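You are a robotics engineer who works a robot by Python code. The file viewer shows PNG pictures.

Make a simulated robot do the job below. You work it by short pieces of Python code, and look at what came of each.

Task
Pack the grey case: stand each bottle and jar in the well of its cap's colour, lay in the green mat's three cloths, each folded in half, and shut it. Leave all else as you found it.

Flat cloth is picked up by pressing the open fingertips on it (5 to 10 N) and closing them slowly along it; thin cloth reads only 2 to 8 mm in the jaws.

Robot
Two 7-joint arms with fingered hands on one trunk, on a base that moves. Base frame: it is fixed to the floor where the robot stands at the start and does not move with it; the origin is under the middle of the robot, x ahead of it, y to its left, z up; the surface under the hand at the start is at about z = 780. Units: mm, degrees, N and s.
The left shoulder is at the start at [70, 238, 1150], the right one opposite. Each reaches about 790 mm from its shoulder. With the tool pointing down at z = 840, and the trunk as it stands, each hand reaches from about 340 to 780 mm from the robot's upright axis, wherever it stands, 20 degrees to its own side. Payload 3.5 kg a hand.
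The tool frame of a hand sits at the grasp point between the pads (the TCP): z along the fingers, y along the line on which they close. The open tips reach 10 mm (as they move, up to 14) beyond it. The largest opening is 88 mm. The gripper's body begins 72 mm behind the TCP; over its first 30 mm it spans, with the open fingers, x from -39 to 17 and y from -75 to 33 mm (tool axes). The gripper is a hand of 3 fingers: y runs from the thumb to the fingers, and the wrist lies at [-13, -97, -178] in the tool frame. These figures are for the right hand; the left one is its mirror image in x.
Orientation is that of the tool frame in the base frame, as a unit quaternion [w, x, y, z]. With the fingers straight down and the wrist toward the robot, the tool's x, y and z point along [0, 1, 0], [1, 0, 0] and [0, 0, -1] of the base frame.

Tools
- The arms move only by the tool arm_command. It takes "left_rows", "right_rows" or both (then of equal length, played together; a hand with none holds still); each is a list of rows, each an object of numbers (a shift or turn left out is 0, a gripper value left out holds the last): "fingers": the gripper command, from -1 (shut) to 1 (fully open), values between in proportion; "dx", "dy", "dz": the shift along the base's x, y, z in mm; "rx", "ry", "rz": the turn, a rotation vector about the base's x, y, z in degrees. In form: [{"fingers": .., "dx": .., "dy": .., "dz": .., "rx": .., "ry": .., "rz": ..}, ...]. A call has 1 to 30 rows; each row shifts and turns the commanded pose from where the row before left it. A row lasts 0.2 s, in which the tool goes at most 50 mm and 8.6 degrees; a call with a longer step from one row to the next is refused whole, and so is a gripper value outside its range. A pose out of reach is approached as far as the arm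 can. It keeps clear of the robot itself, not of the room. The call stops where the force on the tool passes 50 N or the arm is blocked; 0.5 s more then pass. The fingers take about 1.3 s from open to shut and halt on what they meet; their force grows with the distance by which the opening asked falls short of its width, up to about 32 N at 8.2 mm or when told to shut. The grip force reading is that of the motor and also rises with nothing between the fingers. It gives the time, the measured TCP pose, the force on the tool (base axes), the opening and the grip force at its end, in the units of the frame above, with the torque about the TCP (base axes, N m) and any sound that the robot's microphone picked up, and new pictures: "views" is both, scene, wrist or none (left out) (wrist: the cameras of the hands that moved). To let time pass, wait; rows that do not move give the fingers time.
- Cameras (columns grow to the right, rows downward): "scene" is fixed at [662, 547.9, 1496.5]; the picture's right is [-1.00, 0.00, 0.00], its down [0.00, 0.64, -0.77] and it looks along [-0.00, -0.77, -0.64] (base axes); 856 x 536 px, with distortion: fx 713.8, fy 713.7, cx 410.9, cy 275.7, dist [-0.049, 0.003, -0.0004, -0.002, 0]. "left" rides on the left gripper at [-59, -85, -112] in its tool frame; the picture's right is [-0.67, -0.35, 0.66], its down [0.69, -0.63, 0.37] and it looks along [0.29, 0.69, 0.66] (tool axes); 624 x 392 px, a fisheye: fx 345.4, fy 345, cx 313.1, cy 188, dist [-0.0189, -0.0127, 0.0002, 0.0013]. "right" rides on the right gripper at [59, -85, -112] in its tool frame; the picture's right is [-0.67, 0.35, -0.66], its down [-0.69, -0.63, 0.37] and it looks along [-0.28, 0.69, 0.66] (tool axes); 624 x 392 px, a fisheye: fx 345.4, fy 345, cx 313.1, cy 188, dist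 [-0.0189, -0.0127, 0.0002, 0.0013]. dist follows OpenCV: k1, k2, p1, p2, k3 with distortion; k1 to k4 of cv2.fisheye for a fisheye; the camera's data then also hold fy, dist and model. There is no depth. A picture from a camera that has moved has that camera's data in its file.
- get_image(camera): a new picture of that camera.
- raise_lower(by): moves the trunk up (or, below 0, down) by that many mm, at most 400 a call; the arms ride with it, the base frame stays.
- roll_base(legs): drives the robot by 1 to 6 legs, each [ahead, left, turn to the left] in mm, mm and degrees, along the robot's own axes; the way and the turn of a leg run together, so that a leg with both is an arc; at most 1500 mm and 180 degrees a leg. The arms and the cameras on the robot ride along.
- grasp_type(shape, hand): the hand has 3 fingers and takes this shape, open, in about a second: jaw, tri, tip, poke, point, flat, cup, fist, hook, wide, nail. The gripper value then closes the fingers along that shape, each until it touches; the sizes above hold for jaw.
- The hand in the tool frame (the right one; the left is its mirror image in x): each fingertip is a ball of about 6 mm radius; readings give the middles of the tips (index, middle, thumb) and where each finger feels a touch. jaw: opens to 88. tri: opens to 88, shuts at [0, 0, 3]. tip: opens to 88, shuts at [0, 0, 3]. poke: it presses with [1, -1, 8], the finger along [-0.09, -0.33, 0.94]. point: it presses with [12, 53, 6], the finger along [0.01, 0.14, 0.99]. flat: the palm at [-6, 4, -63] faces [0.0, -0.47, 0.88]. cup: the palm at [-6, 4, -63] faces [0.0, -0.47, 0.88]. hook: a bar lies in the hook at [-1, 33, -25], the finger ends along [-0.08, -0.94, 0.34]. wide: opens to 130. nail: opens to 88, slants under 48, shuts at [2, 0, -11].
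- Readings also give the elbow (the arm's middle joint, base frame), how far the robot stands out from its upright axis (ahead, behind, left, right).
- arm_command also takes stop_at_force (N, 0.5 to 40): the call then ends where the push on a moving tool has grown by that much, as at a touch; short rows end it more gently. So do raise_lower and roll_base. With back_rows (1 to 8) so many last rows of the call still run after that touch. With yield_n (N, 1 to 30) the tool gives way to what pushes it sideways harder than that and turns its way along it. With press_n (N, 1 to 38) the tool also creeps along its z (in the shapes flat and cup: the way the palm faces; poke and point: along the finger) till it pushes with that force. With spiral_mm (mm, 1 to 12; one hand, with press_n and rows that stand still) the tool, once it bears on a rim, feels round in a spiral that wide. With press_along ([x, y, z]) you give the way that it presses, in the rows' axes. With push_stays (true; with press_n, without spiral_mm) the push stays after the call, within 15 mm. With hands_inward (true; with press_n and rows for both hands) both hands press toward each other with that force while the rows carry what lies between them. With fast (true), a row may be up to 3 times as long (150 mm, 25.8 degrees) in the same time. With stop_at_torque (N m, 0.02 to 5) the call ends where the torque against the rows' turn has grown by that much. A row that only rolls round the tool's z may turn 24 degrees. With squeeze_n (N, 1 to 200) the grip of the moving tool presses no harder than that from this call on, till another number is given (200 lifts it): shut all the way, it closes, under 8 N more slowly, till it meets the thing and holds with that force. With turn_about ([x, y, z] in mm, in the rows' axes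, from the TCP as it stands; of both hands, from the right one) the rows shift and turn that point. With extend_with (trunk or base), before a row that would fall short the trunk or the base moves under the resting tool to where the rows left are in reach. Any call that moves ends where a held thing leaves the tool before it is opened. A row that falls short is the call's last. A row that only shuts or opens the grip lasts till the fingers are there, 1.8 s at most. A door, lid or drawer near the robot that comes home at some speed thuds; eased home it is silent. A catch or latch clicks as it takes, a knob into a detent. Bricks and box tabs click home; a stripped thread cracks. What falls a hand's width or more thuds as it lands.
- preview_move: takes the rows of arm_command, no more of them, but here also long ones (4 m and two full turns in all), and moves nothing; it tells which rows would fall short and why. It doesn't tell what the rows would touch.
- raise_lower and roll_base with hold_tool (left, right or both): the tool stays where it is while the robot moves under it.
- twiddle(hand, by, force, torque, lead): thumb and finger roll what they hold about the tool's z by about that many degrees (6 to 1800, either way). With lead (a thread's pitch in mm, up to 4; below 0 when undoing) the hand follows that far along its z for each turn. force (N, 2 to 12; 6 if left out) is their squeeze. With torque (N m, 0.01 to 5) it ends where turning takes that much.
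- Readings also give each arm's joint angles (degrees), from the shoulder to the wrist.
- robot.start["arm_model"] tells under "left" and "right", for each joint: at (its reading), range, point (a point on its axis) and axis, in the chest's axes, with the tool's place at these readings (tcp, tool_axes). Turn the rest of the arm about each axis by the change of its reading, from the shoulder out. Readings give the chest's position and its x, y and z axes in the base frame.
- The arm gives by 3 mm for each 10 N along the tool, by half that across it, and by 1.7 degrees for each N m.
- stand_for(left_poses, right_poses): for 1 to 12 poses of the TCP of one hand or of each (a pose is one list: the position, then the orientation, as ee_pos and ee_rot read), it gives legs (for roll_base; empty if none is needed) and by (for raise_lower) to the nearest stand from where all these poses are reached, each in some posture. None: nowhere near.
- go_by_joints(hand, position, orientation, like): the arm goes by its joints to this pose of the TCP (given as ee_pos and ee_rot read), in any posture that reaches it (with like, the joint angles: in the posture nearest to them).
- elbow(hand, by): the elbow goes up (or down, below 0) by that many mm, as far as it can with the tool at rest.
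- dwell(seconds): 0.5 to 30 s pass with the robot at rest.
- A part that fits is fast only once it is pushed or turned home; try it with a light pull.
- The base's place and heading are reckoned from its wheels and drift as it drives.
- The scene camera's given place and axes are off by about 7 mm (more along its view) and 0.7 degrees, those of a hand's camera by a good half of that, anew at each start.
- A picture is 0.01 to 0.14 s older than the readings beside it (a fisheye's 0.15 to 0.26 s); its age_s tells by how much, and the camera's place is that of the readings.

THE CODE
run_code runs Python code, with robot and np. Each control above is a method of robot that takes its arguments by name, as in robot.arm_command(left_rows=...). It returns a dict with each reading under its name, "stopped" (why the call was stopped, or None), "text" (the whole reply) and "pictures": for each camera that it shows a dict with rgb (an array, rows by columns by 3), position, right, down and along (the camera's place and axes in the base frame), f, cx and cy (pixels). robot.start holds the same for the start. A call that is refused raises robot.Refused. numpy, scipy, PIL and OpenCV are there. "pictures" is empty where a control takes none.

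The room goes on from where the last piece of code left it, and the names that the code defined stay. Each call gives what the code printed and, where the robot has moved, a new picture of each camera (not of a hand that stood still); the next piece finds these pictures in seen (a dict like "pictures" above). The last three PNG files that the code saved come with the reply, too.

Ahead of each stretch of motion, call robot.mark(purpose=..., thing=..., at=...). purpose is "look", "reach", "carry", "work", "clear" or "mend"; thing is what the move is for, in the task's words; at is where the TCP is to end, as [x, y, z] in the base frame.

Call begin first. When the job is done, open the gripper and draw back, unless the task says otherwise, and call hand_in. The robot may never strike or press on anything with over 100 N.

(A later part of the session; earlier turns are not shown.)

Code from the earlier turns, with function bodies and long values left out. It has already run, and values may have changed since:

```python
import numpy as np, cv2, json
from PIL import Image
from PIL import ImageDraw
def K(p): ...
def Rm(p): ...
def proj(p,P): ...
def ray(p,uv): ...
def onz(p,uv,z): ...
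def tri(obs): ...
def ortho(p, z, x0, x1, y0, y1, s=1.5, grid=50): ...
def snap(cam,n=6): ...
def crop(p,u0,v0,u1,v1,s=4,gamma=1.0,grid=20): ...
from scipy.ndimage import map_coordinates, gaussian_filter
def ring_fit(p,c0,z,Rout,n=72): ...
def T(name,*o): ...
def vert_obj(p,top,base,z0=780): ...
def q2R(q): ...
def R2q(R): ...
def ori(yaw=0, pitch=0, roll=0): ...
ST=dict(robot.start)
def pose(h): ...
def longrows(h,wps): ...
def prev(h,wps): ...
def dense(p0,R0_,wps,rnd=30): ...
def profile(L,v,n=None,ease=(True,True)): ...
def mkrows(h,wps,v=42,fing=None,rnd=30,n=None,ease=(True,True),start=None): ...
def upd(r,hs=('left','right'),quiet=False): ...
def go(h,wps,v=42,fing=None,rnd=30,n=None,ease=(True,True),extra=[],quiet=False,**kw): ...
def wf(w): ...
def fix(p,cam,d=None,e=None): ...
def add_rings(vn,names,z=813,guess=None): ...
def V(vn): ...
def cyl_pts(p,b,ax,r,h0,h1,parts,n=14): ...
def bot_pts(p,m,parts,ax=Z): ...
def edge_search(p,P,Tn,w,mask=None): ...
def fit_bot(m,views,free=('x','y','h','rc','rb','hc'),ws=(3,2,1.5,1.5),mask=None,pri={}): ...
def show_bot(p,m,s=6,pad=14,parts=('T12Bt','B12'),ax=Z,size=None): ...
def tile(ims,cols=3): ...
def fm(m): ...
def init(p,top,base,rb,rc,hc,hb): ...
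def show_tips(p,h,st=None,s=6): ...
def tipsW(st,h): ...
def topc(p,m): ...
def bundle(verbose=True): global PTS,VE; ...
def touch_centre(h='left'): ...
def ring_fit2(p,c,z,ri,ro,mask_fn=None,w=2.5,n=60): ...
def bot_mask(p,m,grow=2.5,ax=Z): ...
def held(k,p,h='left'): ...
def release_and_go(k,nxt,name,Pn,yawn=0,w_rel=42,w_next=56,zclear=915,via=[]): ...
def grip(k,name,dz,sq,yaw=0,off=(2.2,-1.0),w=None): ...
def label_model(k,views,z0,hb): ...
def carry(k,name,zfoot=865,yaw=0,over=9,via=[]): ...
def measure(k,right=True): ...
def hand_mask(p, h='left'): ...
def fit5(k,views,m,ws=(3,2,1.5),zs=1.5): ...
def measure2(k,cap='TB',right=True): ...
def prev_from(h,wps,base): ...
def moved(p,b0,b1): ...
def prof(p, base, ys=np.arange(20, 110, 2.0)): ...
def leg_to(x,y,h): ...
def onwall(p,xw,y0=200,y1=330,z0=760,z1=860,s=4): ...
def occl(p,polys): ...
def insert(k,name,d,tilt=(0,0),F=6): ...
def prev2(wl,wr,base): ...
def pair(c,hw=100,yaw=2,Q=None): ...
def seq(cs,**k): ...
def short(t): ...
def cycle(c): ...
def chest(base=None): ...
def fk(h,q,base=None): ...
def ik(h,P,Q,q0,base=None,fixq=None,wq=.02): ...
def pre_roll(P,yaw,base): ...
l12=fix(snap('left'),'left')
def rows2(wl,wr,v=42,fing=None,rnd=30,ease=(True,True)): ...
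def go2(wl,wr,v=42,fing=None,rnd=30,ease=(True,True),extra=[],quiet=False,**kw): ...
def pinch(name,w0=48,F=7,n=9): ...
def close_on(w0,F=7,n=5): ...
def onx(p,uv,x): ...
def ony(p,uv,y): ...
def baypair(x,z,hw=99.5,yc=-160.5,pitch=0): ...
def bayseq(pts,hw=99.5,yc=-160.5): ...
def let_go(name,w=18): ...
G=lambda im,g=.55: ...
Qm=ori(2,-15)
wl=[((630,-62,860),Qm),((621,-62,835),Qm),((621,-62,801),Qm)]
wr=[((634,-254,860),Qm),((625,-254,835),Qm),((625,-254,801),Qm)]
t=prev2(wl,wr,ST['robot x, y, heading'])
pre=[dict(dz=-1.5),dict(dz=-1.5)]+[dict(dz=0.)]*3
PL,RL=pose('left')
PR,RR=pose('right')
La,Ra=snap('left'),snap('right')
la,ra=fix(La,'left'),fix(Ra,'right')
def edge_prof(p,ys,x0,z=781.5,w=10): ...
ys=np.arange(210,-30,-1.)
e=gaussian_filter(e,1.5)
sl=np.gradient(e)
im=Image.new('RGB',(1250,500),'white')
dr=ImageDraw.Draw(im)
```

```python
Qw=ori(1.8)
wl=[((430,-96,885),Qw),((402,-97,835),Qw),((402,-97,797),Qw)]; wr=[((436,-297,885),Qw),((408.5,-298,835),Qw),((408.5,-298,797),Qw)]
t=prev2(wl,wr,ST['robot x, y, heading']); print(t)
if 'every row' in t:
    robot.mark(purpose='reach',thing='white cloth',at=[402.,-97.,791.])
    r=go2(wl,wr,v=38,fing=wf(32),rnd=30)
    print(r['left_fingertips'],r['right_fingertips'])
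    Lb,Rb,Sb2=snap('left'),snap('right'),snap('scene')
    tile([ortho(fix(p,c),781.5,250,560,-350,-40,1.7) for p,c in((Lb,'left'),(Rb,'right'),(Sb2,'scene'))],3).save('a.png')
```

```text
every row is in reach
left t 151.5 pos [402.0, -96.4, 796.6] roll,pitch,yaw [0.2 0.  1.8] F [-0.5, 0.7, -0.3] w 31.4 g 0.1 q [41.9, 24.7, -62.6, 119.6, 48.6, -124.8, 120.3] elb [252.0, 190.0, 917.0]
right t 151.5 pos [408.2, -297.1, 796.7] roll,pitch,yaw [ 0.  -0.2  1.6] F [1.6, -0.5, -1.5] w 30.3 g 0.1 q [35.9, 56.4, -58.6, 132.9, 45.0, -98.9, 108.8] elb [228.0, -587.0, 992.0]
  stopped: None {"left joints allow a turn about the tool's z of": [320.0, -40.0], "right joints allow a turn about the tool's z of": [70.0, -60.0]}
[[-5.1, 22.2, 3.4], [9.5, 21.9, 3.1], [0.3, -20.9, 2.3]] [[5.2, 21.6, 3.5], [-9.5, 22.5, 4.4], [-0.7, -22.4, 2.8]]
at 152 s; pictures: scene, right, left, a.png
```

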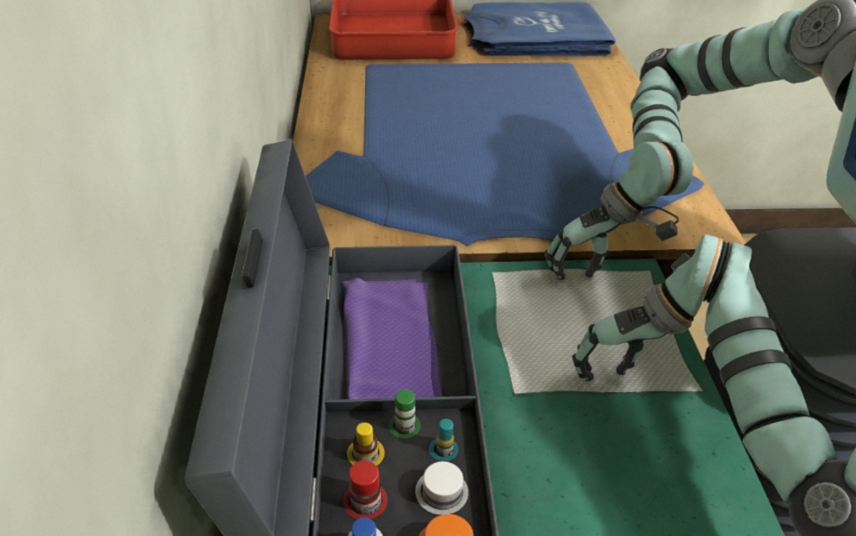

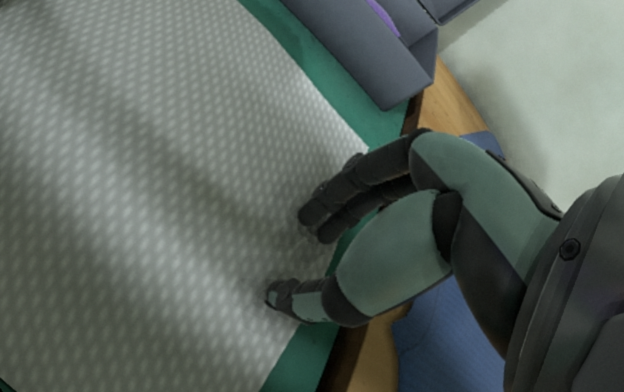

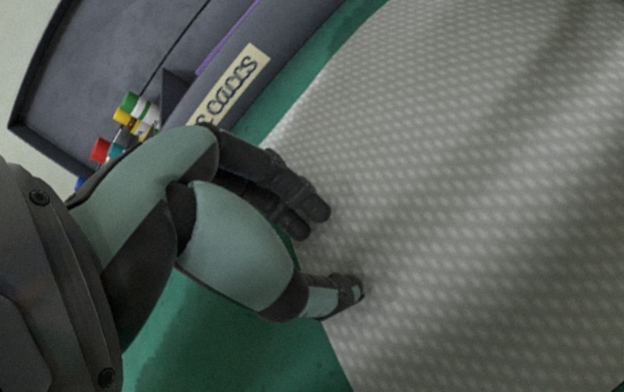

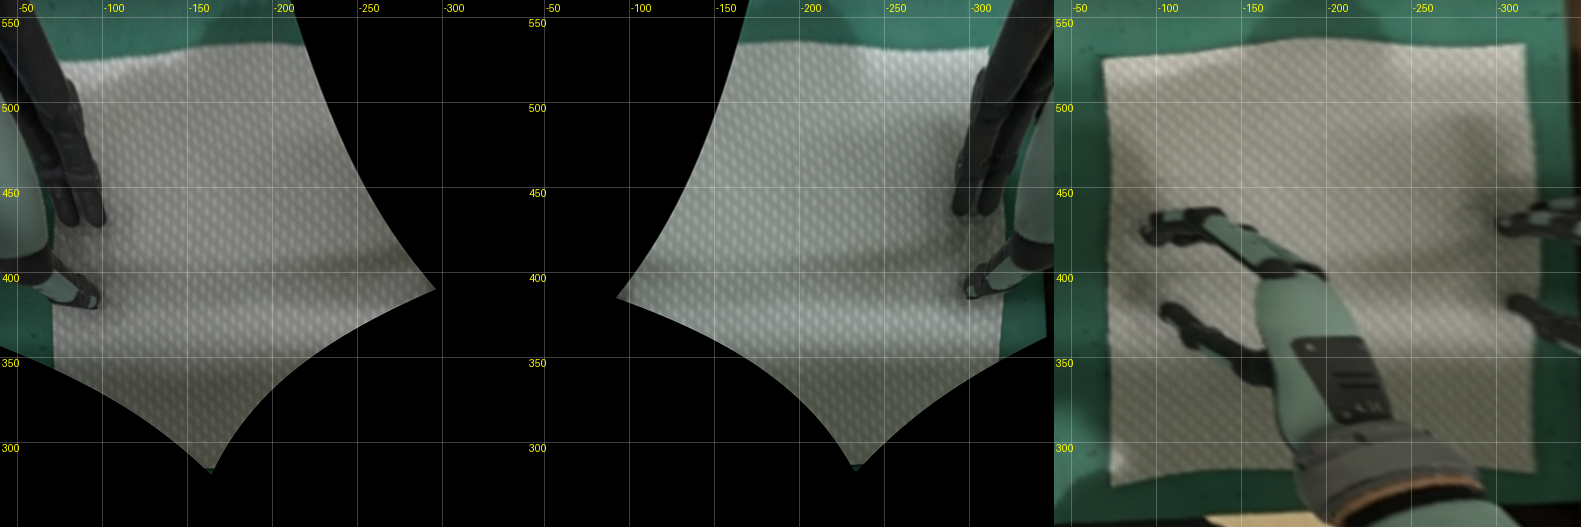

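```python
def pinch(name,w0=32,F=8,n=6,tilt=1.0):
    P,_=pose('left'); robot.mark(purpose='reach',thing=name,at=[float(P[0]),float(P[1]),790.])
    rows=[dict(dz=-2.,ry=-tilt/2),dict(dz=-2.,ry=-tilt/2)]+[dict(dz=0.)]*4+[dict(fingers=float(f)) for f in np.linspace(wf(w0),-1,n+1)[1:]]+[dict(fingers=-1)]
    r=upd(robot.arm_command(left_rows=rows,right_rows=rows,press_n=F,squeeze_n=200))
    print(r['left_fingertips'],r['right_fingertips']); return r
r=pinch('white cloth')
Lc,Rc,Sc=snap('left'),snap('right'),snap('scene')
tile([ortho(fix(p,c),781.5,250,560,-350,-40,2.2,25) for p,c in((Sb2,'scene'),(Sc,'scene'))],2).save('a.png')
tile([crop(Lc,220,130,480,340,3,.8,0),crop(Rc,146,130,406,340,3,.8,0)]).save('b.png')
```

```text
left t 153.9 pos [402.4, -96.2, 790.5] roll,pitch,yaw [0.1 1.  1.8] F [-0.2, 0.5, 5.2] w 24.1 g 0.0 q [41.6, 25.0, -63.7, 119.0, 45.9, -122.8, 119.9] elb [251.0, 192.0, 916.0]
right t 153.9 pos [410.1, -297.9, 789.0] roll,pitch,yaw [0.1 1.  1.6] F [2.6, -0.5, 1.0] w 13.3 g 10.5 q [34.7, 56.1, -59.1, 131.8, 41.3, -96.8, 108.1] elb [223.0, -587.0, 987.0]
  stopped: stopped in row 7 (left hand): the held thing left the tool; the commanded pose is now the measured one {'left_mean force': [0.22, 0.79, 8.14], 'right_mean force': [0.45, -1.17, 7.36], "left joints allow a turn about the tool's z of": [90.0, -40.0], "right joints allow a turn about the tool's z of": [70.0, -60.0], 'stopped in row 7 (left hand)': 'the held thing left the tool; the commanded pose is now the measured one'}
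[[-5.2, 18.5, 4.1], [8.9, 19.7, 2.5], [-0.9, -17.0, 1.6]] [[4.1, 5.7, 0.8], [-8.7, 11.7, 2.3], [0.7, -3.4, -1.2]]
at 154 s; pictures: scene, right, left, a.png, b.png
```

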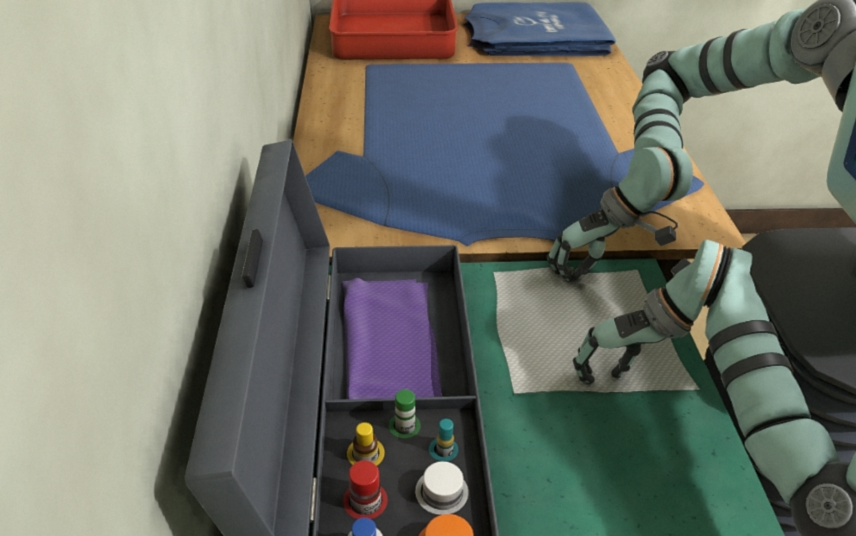

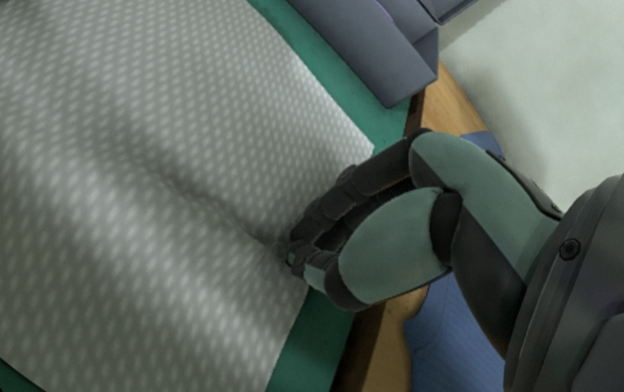

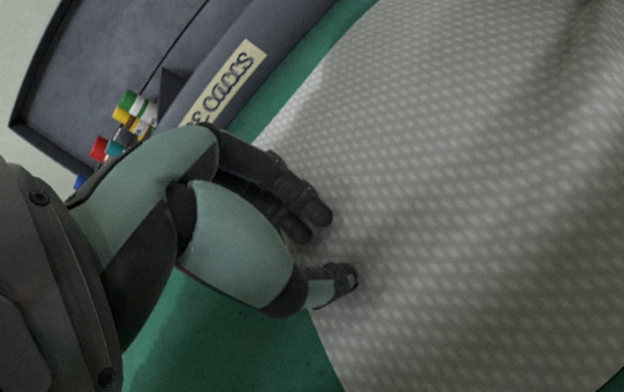

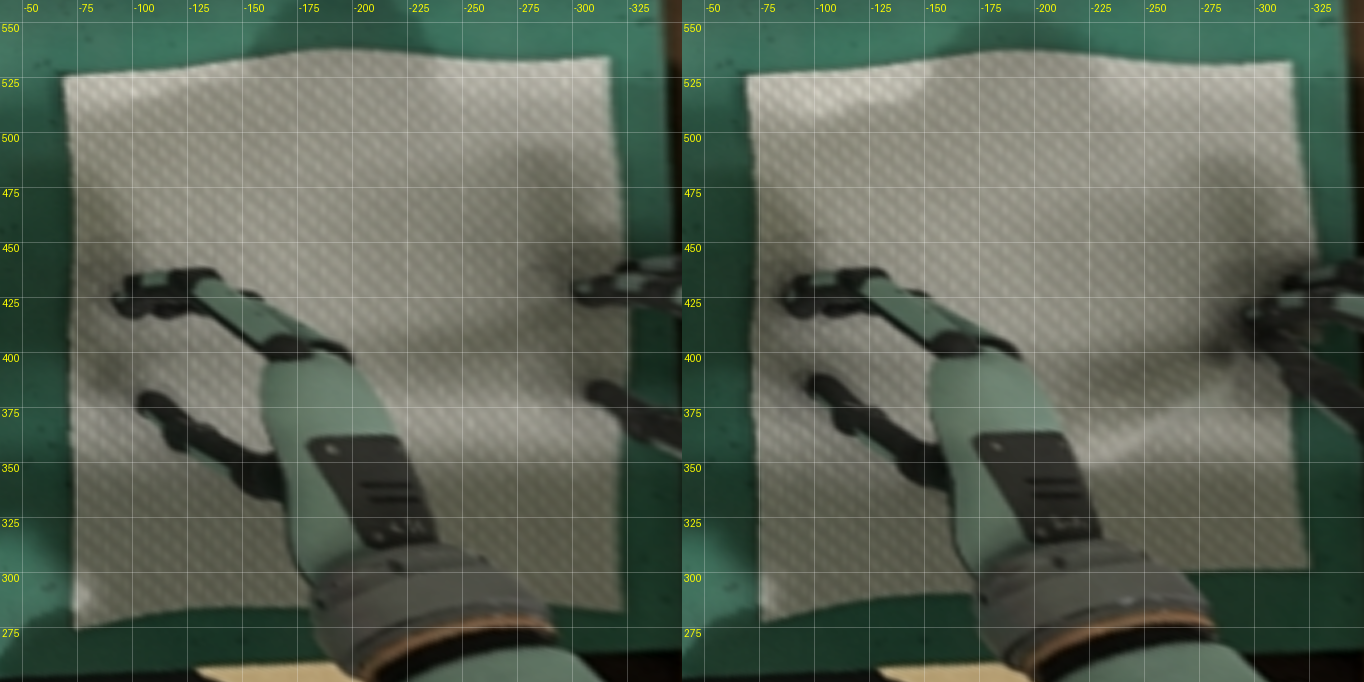

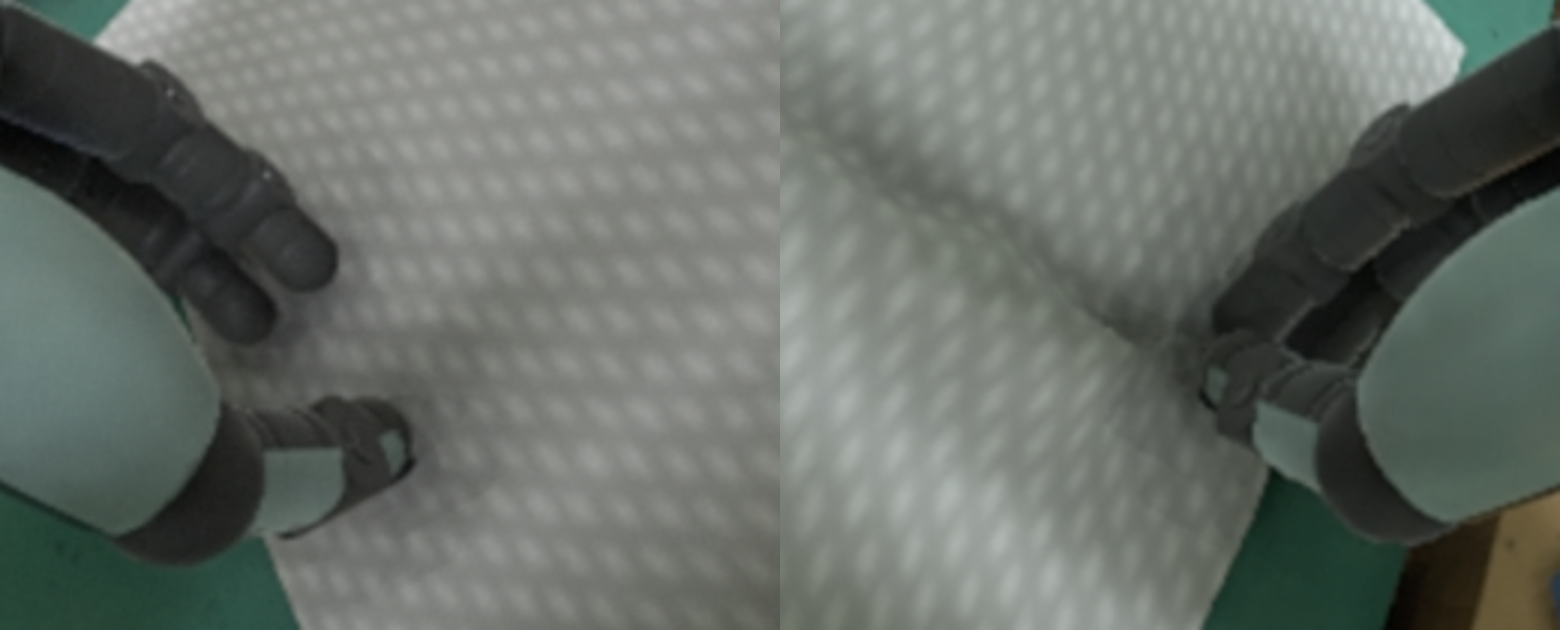

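```python
rowsL=[dict(dz=0.)]*2+[dict(fingers=float(f)) for f in np.linspace(wf(23),-1,5)[1:]]+[dict(fingers=-1)]
rowsR=[dict(dz=0.)]*2+[dict(fingers=-1)]*5
r=upd(robot.arm_command(left_rows=rowsL,right_rows=rowsR,press_n=7)); print(r['left_fingertips'],r['right_fingertips'])
Lc,Rc,Sc=snap('left'),snap('right'),snap('scene')
tile([ortho(fix(p,c),781.5,250,560,-350,-40,2.2,25) for p,c in((Sb2,'scene'),(Sc,'scene'))],2).save('a.png')
tile([crop(Lc,220,130,480,340,3,.8,0),crop(Rc,146,130,406,340,3,.8,0)]).save('b.png')
```

```text
left t 155.6 pos [402.4, -97.2, 788.2] roll,pitch,yaw [0.1 1.  1.8] F [-1.0, -1.3, 1.5] w 8.9 g 29.6 q [41.6, 25.0, -64.0, 118.6, 45.4, -122.1, 119.7] elb [251.0, 191.0, 916.0]
right t 155.6 pos [409.6, -298.3, 788.3] roll,pitch,yaw [0.1 1.  1.6] F [2.1, 1.5, -0.9] w 3.7 g 32.2 q [34.6, 56.0, -59.1, 131.8, 41.2, -96.7, 108.0] elb [223.0, -587.0, 987.0]
  stopped: stopped in row 4 (left hand): the held thing left the tool; the commanded pose is now the measured one {'left_mean force': [-0.03, 0.98, 4.26], 'right_mean force': [3.11, -0.39, 6.33], "left joints allow a turn about the tool's z of": [90.0, -40.0], "right joints allow a turn about the tool's z of": [70.0, -60.0], 'stopped in row 4 (left hand)': 'the held thing left the tool; the commanded pose is now the measured one'}
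[[-5.1, 5.9, 1.3], [9.4, 5.7, 0.6], [1.4, 0.9, -2.8]] [[3.6, -1.8, -0.9], [-10.8, 5.5, 0.6], [-2.1, 8.0, -4.9]]
at 156 s; pictures: scene, right, left, a.png, b.png
```

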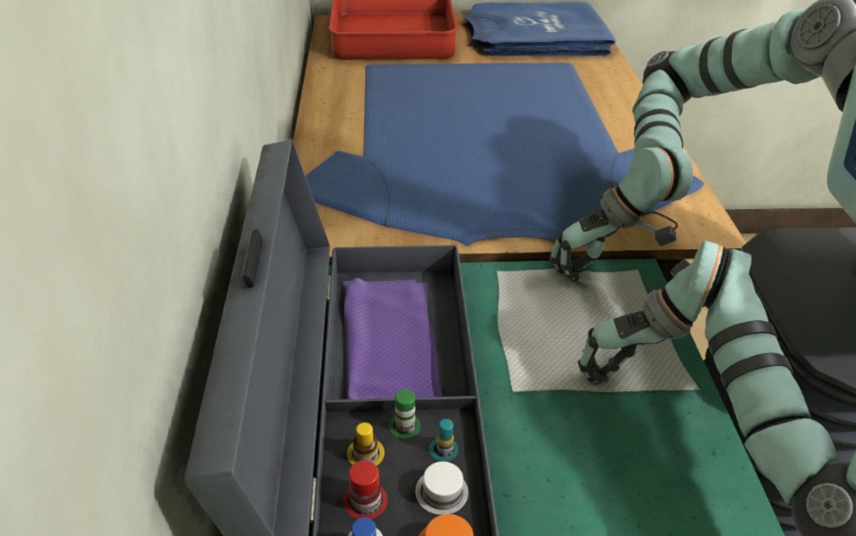

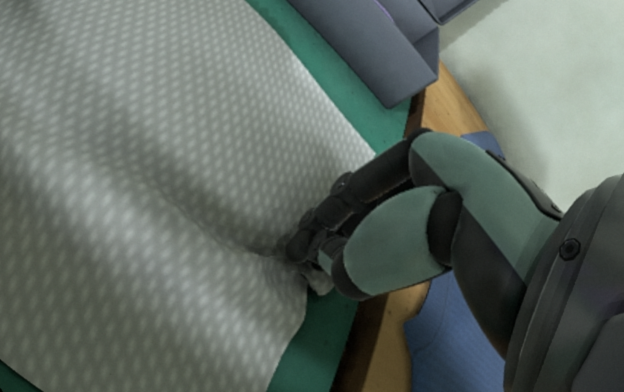

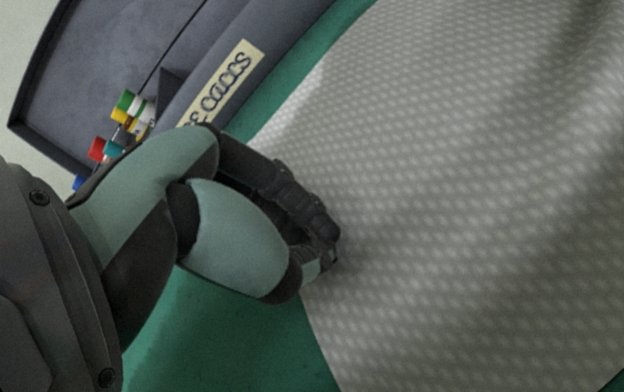

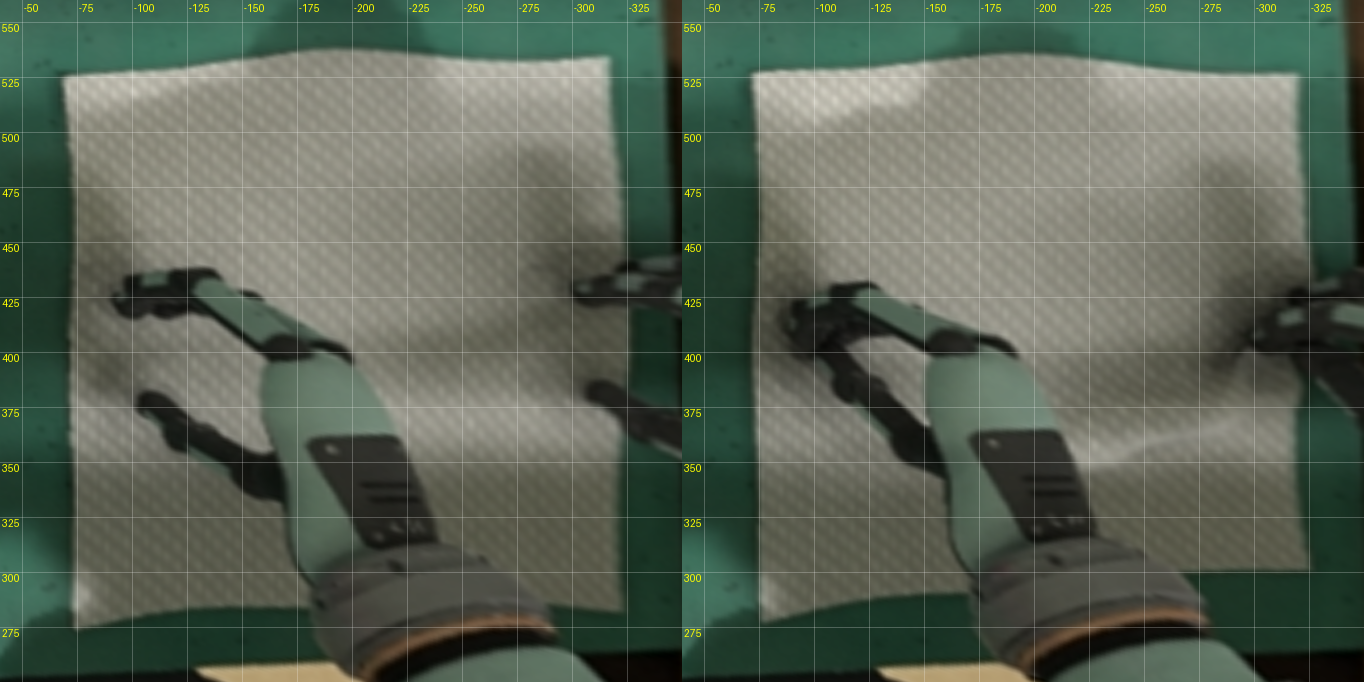

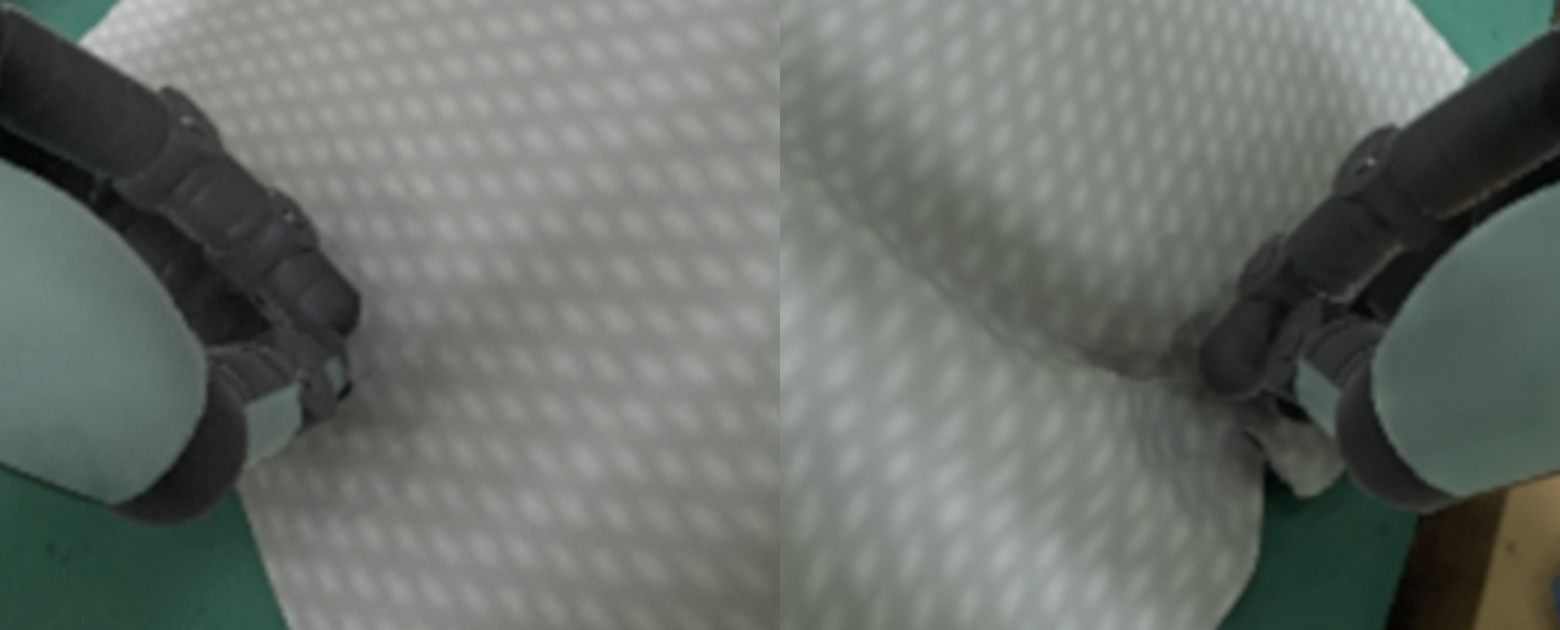

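```python
PL,RL=pose('left');PR,RR=pose('right')
robot.mark(purpose='work',thing='white cloth',at=[float(PL[0]),float(PL[1]),815.])
r=go2([(PL+[0,0,26],RL)],[(PR+[0,0,26],RR)],v=12); print(r['left_fingertips'],r['right_fingertips'])
Lc,Rc,Sc=snap('left'),snap('right'),snap('scene')
crop(Sc,480,220,720,410,5,.8,0).save('a.png')
tile([crop(Lc,220,130,480,340,3,.8,0),crop(Rc,146,130,406,340,3,.8,0)]).save('b.png')
```

```text
left t 157.6 pos [403.5, -95.7, 813.0] roll,pitch,yaw [0.2 0.9 1.8] F [-0.5, 1.0, 1.3] w 10.4 g 0.0 q [41.1, 23.6, -59.9, 121.5, 50.0, -129.0, 120.1] elb [250.0, 186.0, 914.0]
right t 157.6 pos [410.8, -297.8, 813.5] roll,pitch,yaw [0.1 1.  1.6] F [-0.1, 0.1, -0.3] w 0.0 g 32.0 q [36.1, 57.0, -56.5, 135.0, 46.9, -101.2, 109.1] elb [228.0, -589.0, 995.0]
  stopped: None {"left joints allow a turn about the tool's z of": [330.0, -40.0], "right joints allow a turn about the tool's z of": [40.0, -310.0]}
[[-4.8, 11.4, 2.7], [8.6, 11.5, 2.9], [-0.1, -11.4, 3.4]] [[4.9, 0.7, 2.6], [-9.3, 1.7, 3.2], [-1.2, 4.2, 0.2]]
at 158 s; pictures: scene, right, left, a.png, b.png
```

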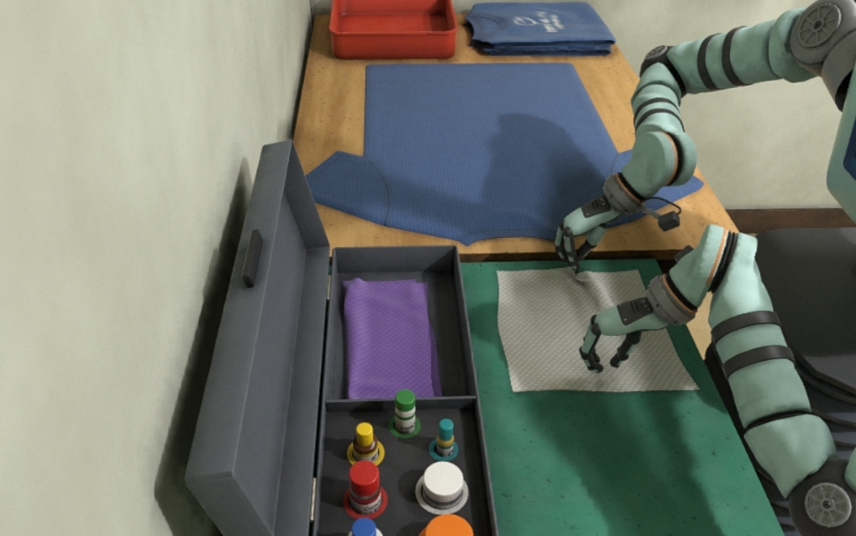

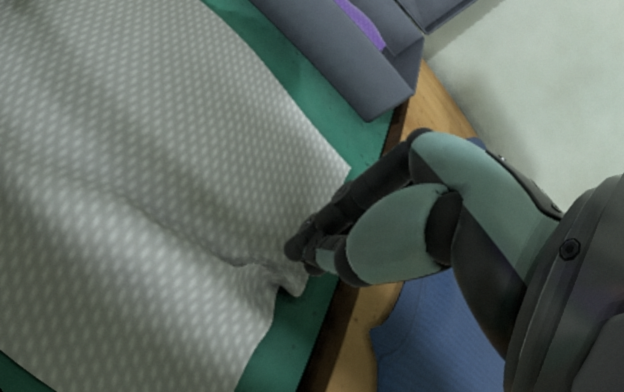

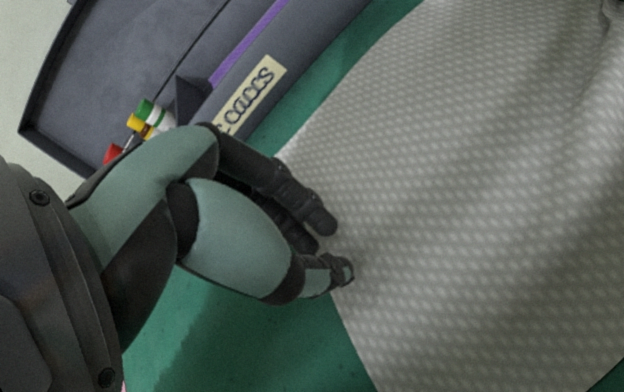

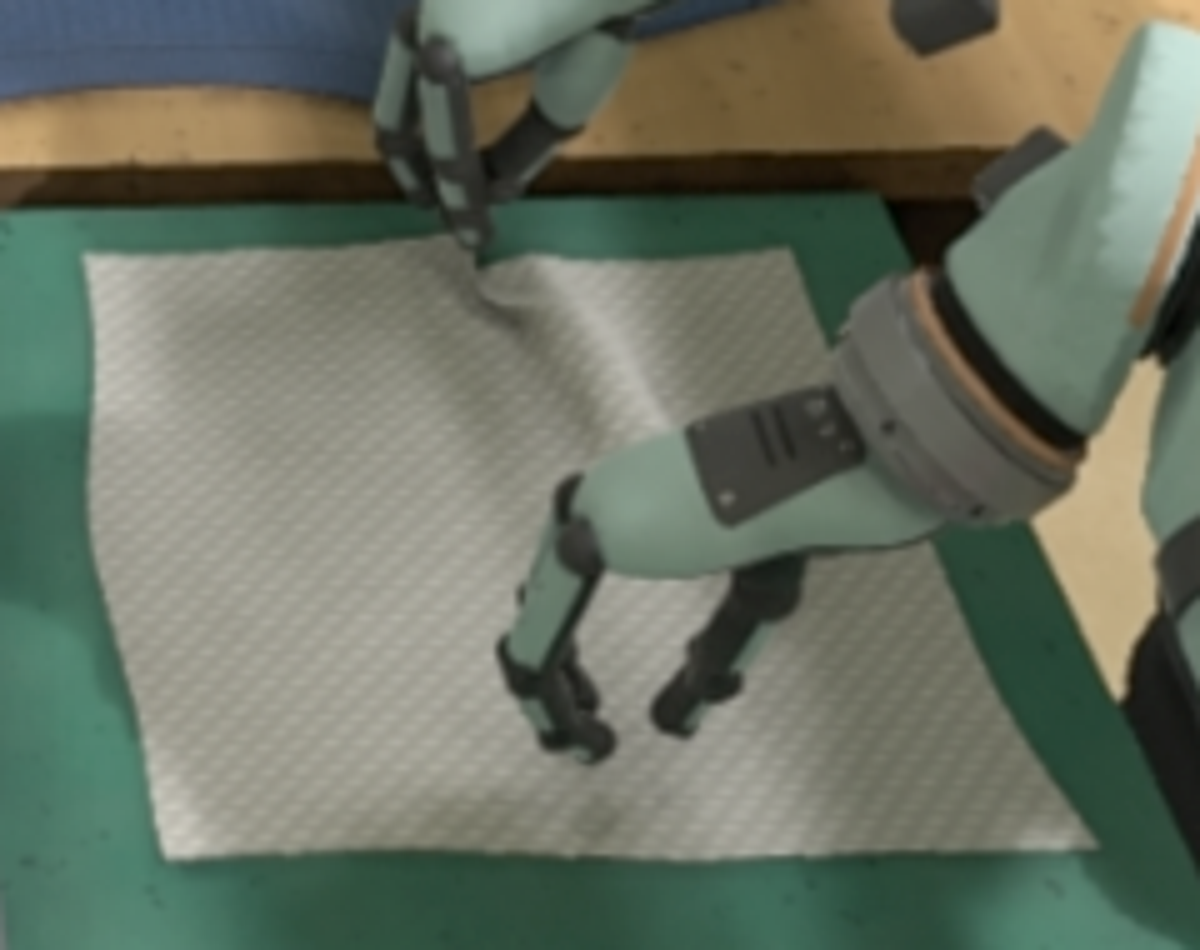

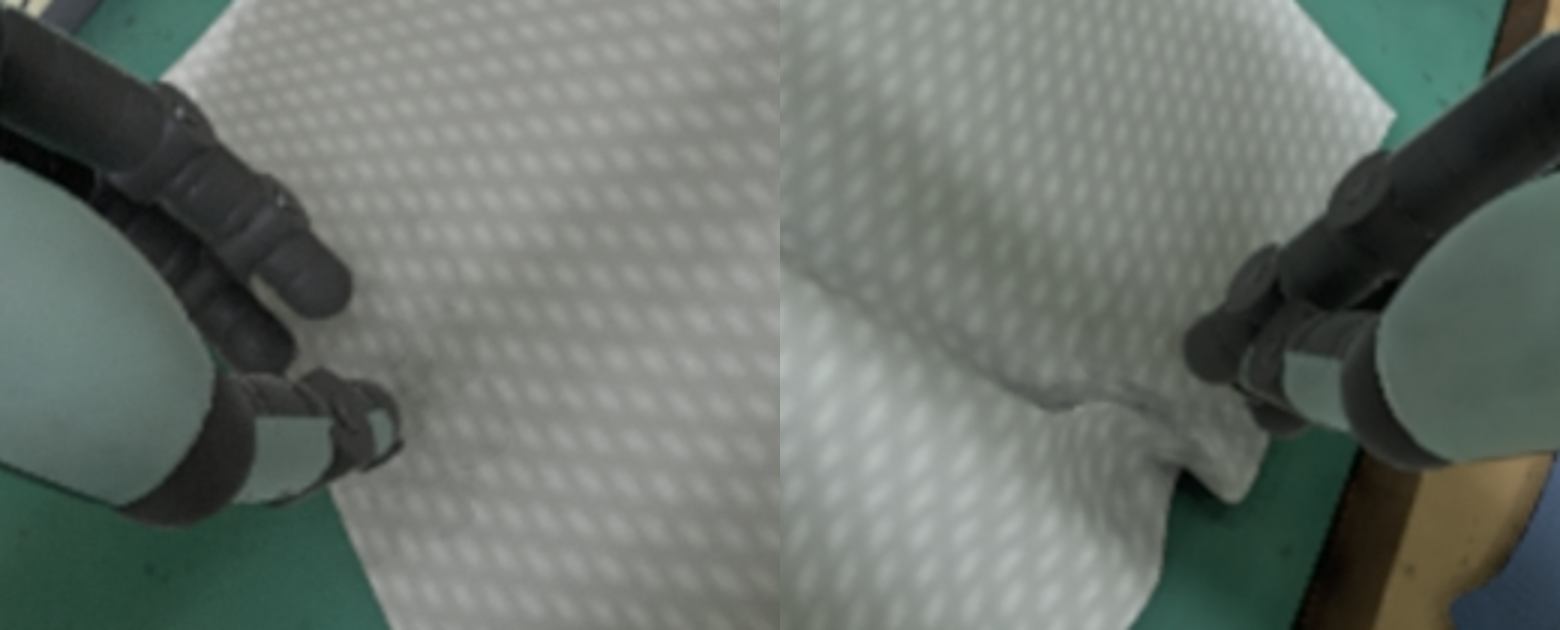

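```python
rc,sc,lc=fix(Rc,'right'),fix(Sc,'scene'),fix(Lc,'left')
for uv in[(350,170),(302,285),(297.7,296.7),(286,291),(279.3,286.7),(275,305),(273,323),(262,338),(250,360),(235,391)]:
    print(uv,ony(rc,uv,-322).round(0),onz(rc,uv,781.5).round(0))
tile([ortho(sc,781.5,270,560,-350,-50,2.4,25),ortho(rc,781.5,270,560,-350,-50,2.4,25)],2).save('a.png')
crop(Rc,120,150,360,392,4,.9,20).save('b.png')
```

```text
(350, 170) [ 538. -322.  772.] [ 524. -317.  782.]
(302, 285) [ 418. -322.  782.] [ 419. -322.  782.]
(297.7, 296.7) [ 410. -322.  784.] [ 411. -323.  782.]
(286, 291) [ 417. -322.  768.] [ 409. -315.  782.]
(279.3, 286.7) [ 422. -322.  758.] [ 408. -310.  782.]
(275, 305) [ 407. -322.  764.] [ 398. -313.  782.]
(273, 323) [ 393. -322.  772.] [ 389. -317.  782.]
(262, 338) [ 383. -322.  769.] [ 378. -316.  782.]
(250, 360) [ 369. -322.  769.] [ 365. -316.  782.]
(235, 391) [ 350. -322.  771.] [ 348. -316.  782.]
at 158 s; pictures: a.png, b.png
```

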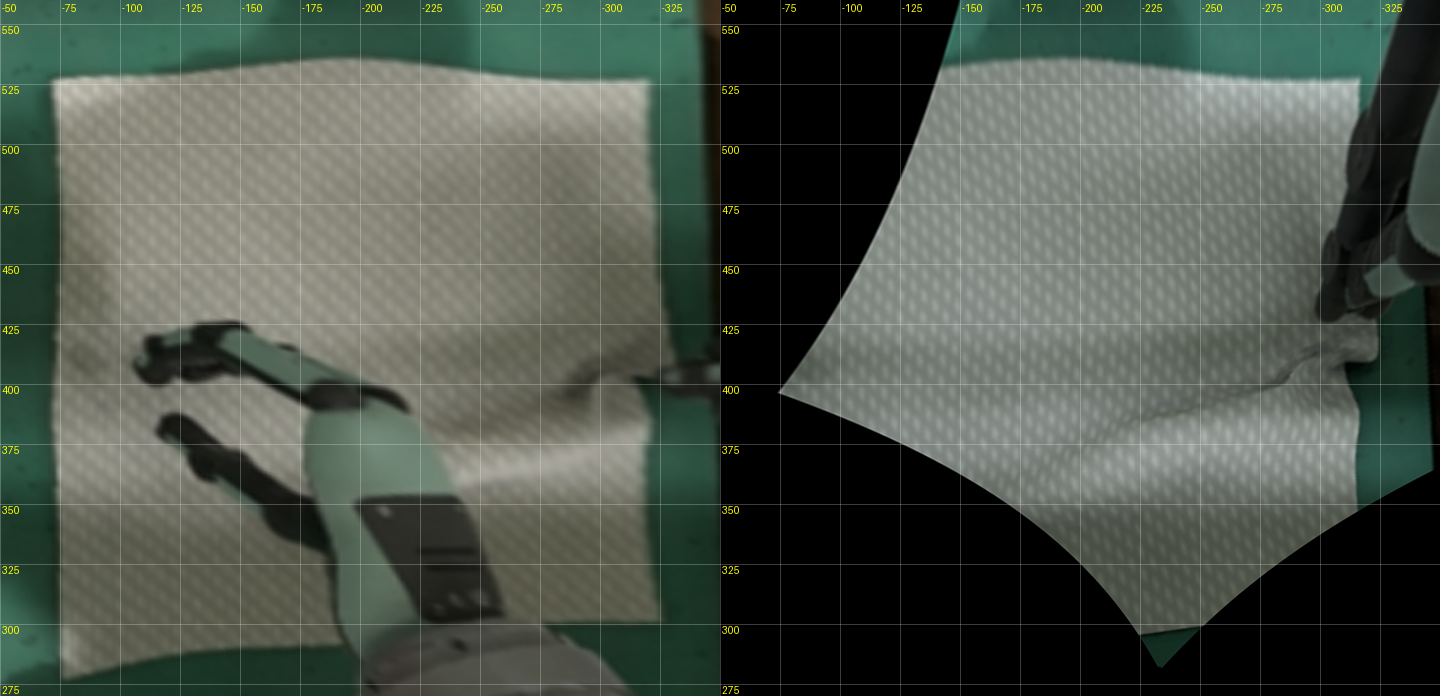

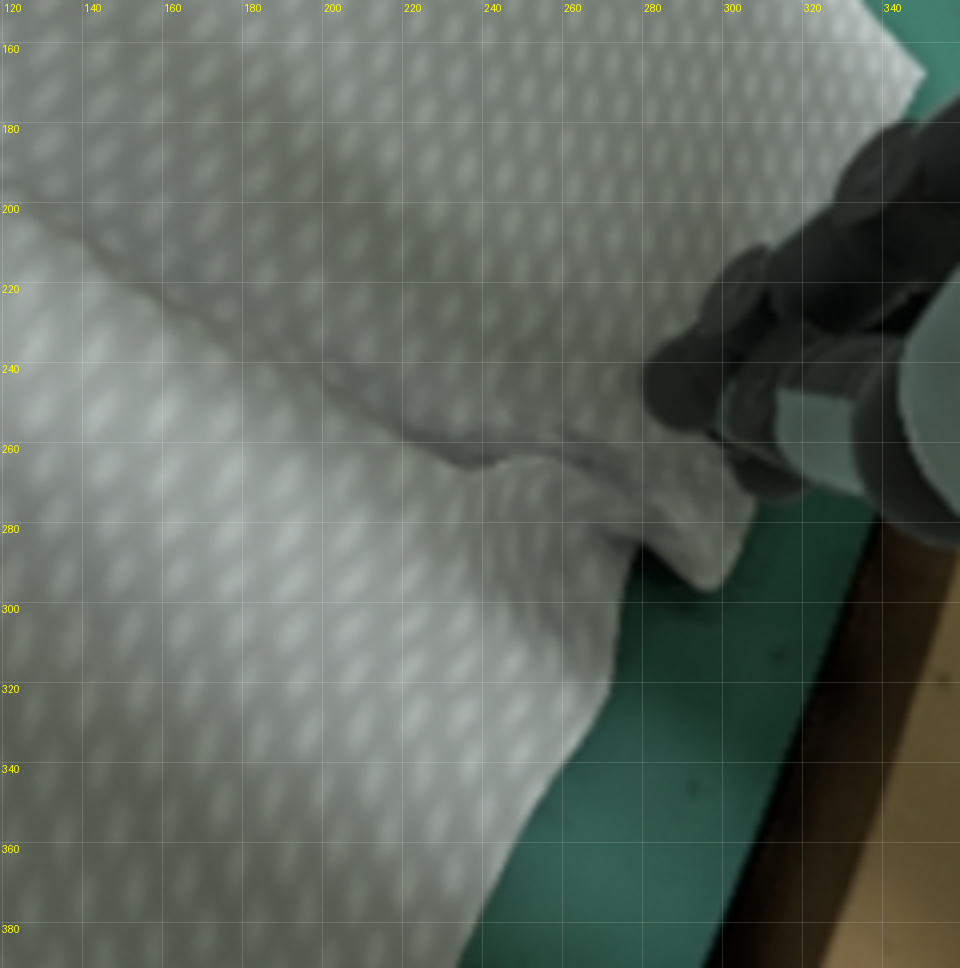

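```python
robot.mark(purpose='mend',thing='white cloth',at=[393.,-296.,790.])
Qw=ori(3.5)
r=go2([((402,-98,803),ori(3.5))],[((393,-296,812),Qw),((393,-296,796),Qw)],v=12,fing=wf(48),quiet=True)
rows=[dict(dz=-2.),dict(dz=-1.5)]+[dict(dz=0.)]*3+[dict(fingers=wf(w),dx=0.01) for w in np.linspace(48,73,8)[1:]]+[dict(dz=0.)]*2
r=upd(robot.arm_command(right_rows=rows,press_n=5,squeeze_n=12),('right',)); print(r['right_fingertips'])
Rc,Sc=snap('right'),snap('scene'); rc,sc=fix(Rc,'right'),fix(Sc,'scene')
tile([ortho(sc,781.5,265,560,-350,-50,2.4,25),ortho(rc,781.5,265,560,-350,-50,2.4,25)],2).save('a.png')
```

```text
right t 163.4 pos [393.0, -295.3, 790.7] roll,pitch,yaw [-0.   0.2  3.7] F [-0.9, 0.4, 7.2] w 63.6 g 7.5 q [32.9, 56.4, -58.9, 134.4, 41.5, -97.7, 106.9] elb [216.0, -590.0, 985.0]
  stopped: None {'left_mean force': [-0.56, 0.68, 0.37], 'right_mean force': [-0.94, -0.74, 4.97], "right joints allow a turn about the tool's z of": [70.0, -60.0]}
[[4.4, 36.9, 4.2], [-8.7, 45.7, 3.3], [0.6, -33.9, 3.2]]
at 164 s; pictures: scene, right, left, a.png
```

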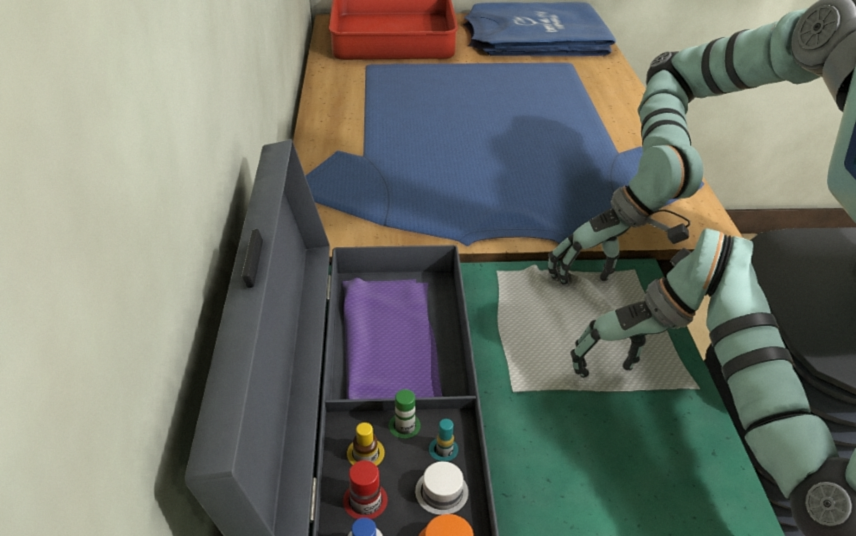

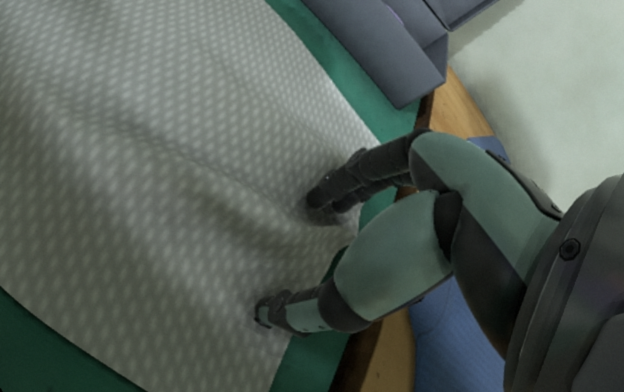

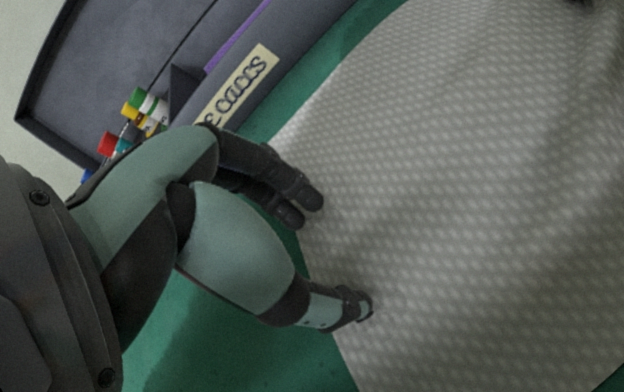

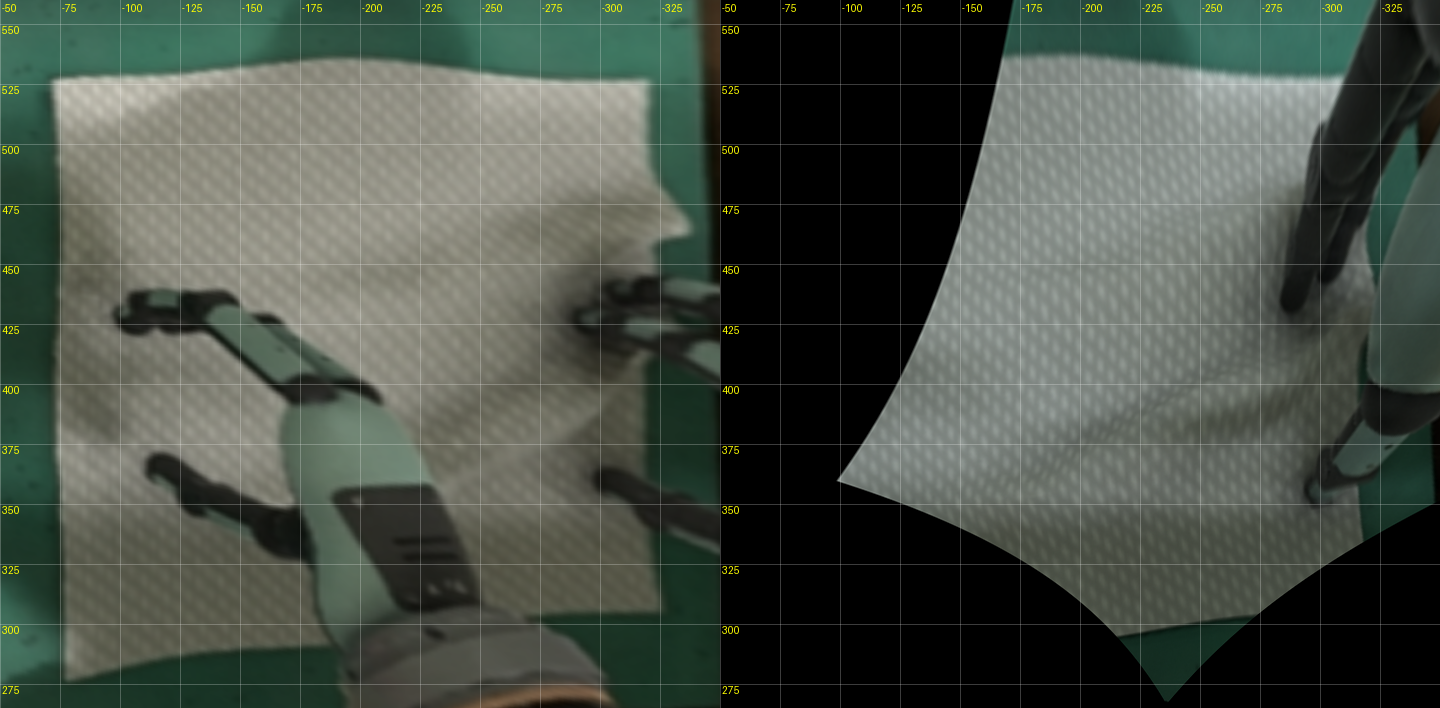

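```python
robot.mark(purpose='mend',thing='white cloth',at=[534.,-292.,790.])
PR,RR=pose('right')
r=go('right',[(PR+[0,0,28],RR),((505,-294,818),Qw),((505,-294,795),Qw)],v=20,fing=[wf(66),wf(8),wf(8)],rnd=12,quiet=True,squeeze_n=200)
rows=[dict(dz=-2.),dict(dz=-1.)]+[dict(dz=0.)]*3+[dict(dx=2.9,dy=0.25)]*10
r=upd(robot.arm_command(right_rows=rows,press_n=5),('right',)); print(r['right_fingertips'])
Rc,Sc=snap('right'),snap('scene'); rc,sc=fix(Rc,'right'),fix(Sc,'scene')
tile([ortho(sc,781.5,265,580,-350,-50,2.4,25),ortho(rc,781.5,265,580,-350,-50,2.4,25)],2).save('a.png')
```

```text
right t 169.6 pos [532.7, -291.6, 791.4] roll,pitch,yaw [ 0.  -0.3  3.2] F [-3.6, 0.1, 5.1] w 7.8 g 0.0 q [46.6, 49.3, -54.9, 107.0, 49.8, -82.6, 88.8] elb [279.0, -549.0, 998.0]
  stopped: None {"right joints allow a turn about the tool's z of": [70.0, -280.0]}
[[5.0, 11.2, 4.2], [-9.4, 10.7, 4.2], [0.0, -16.1, 3.0]]
at 170 s; pictures: scene, right, a.png
```

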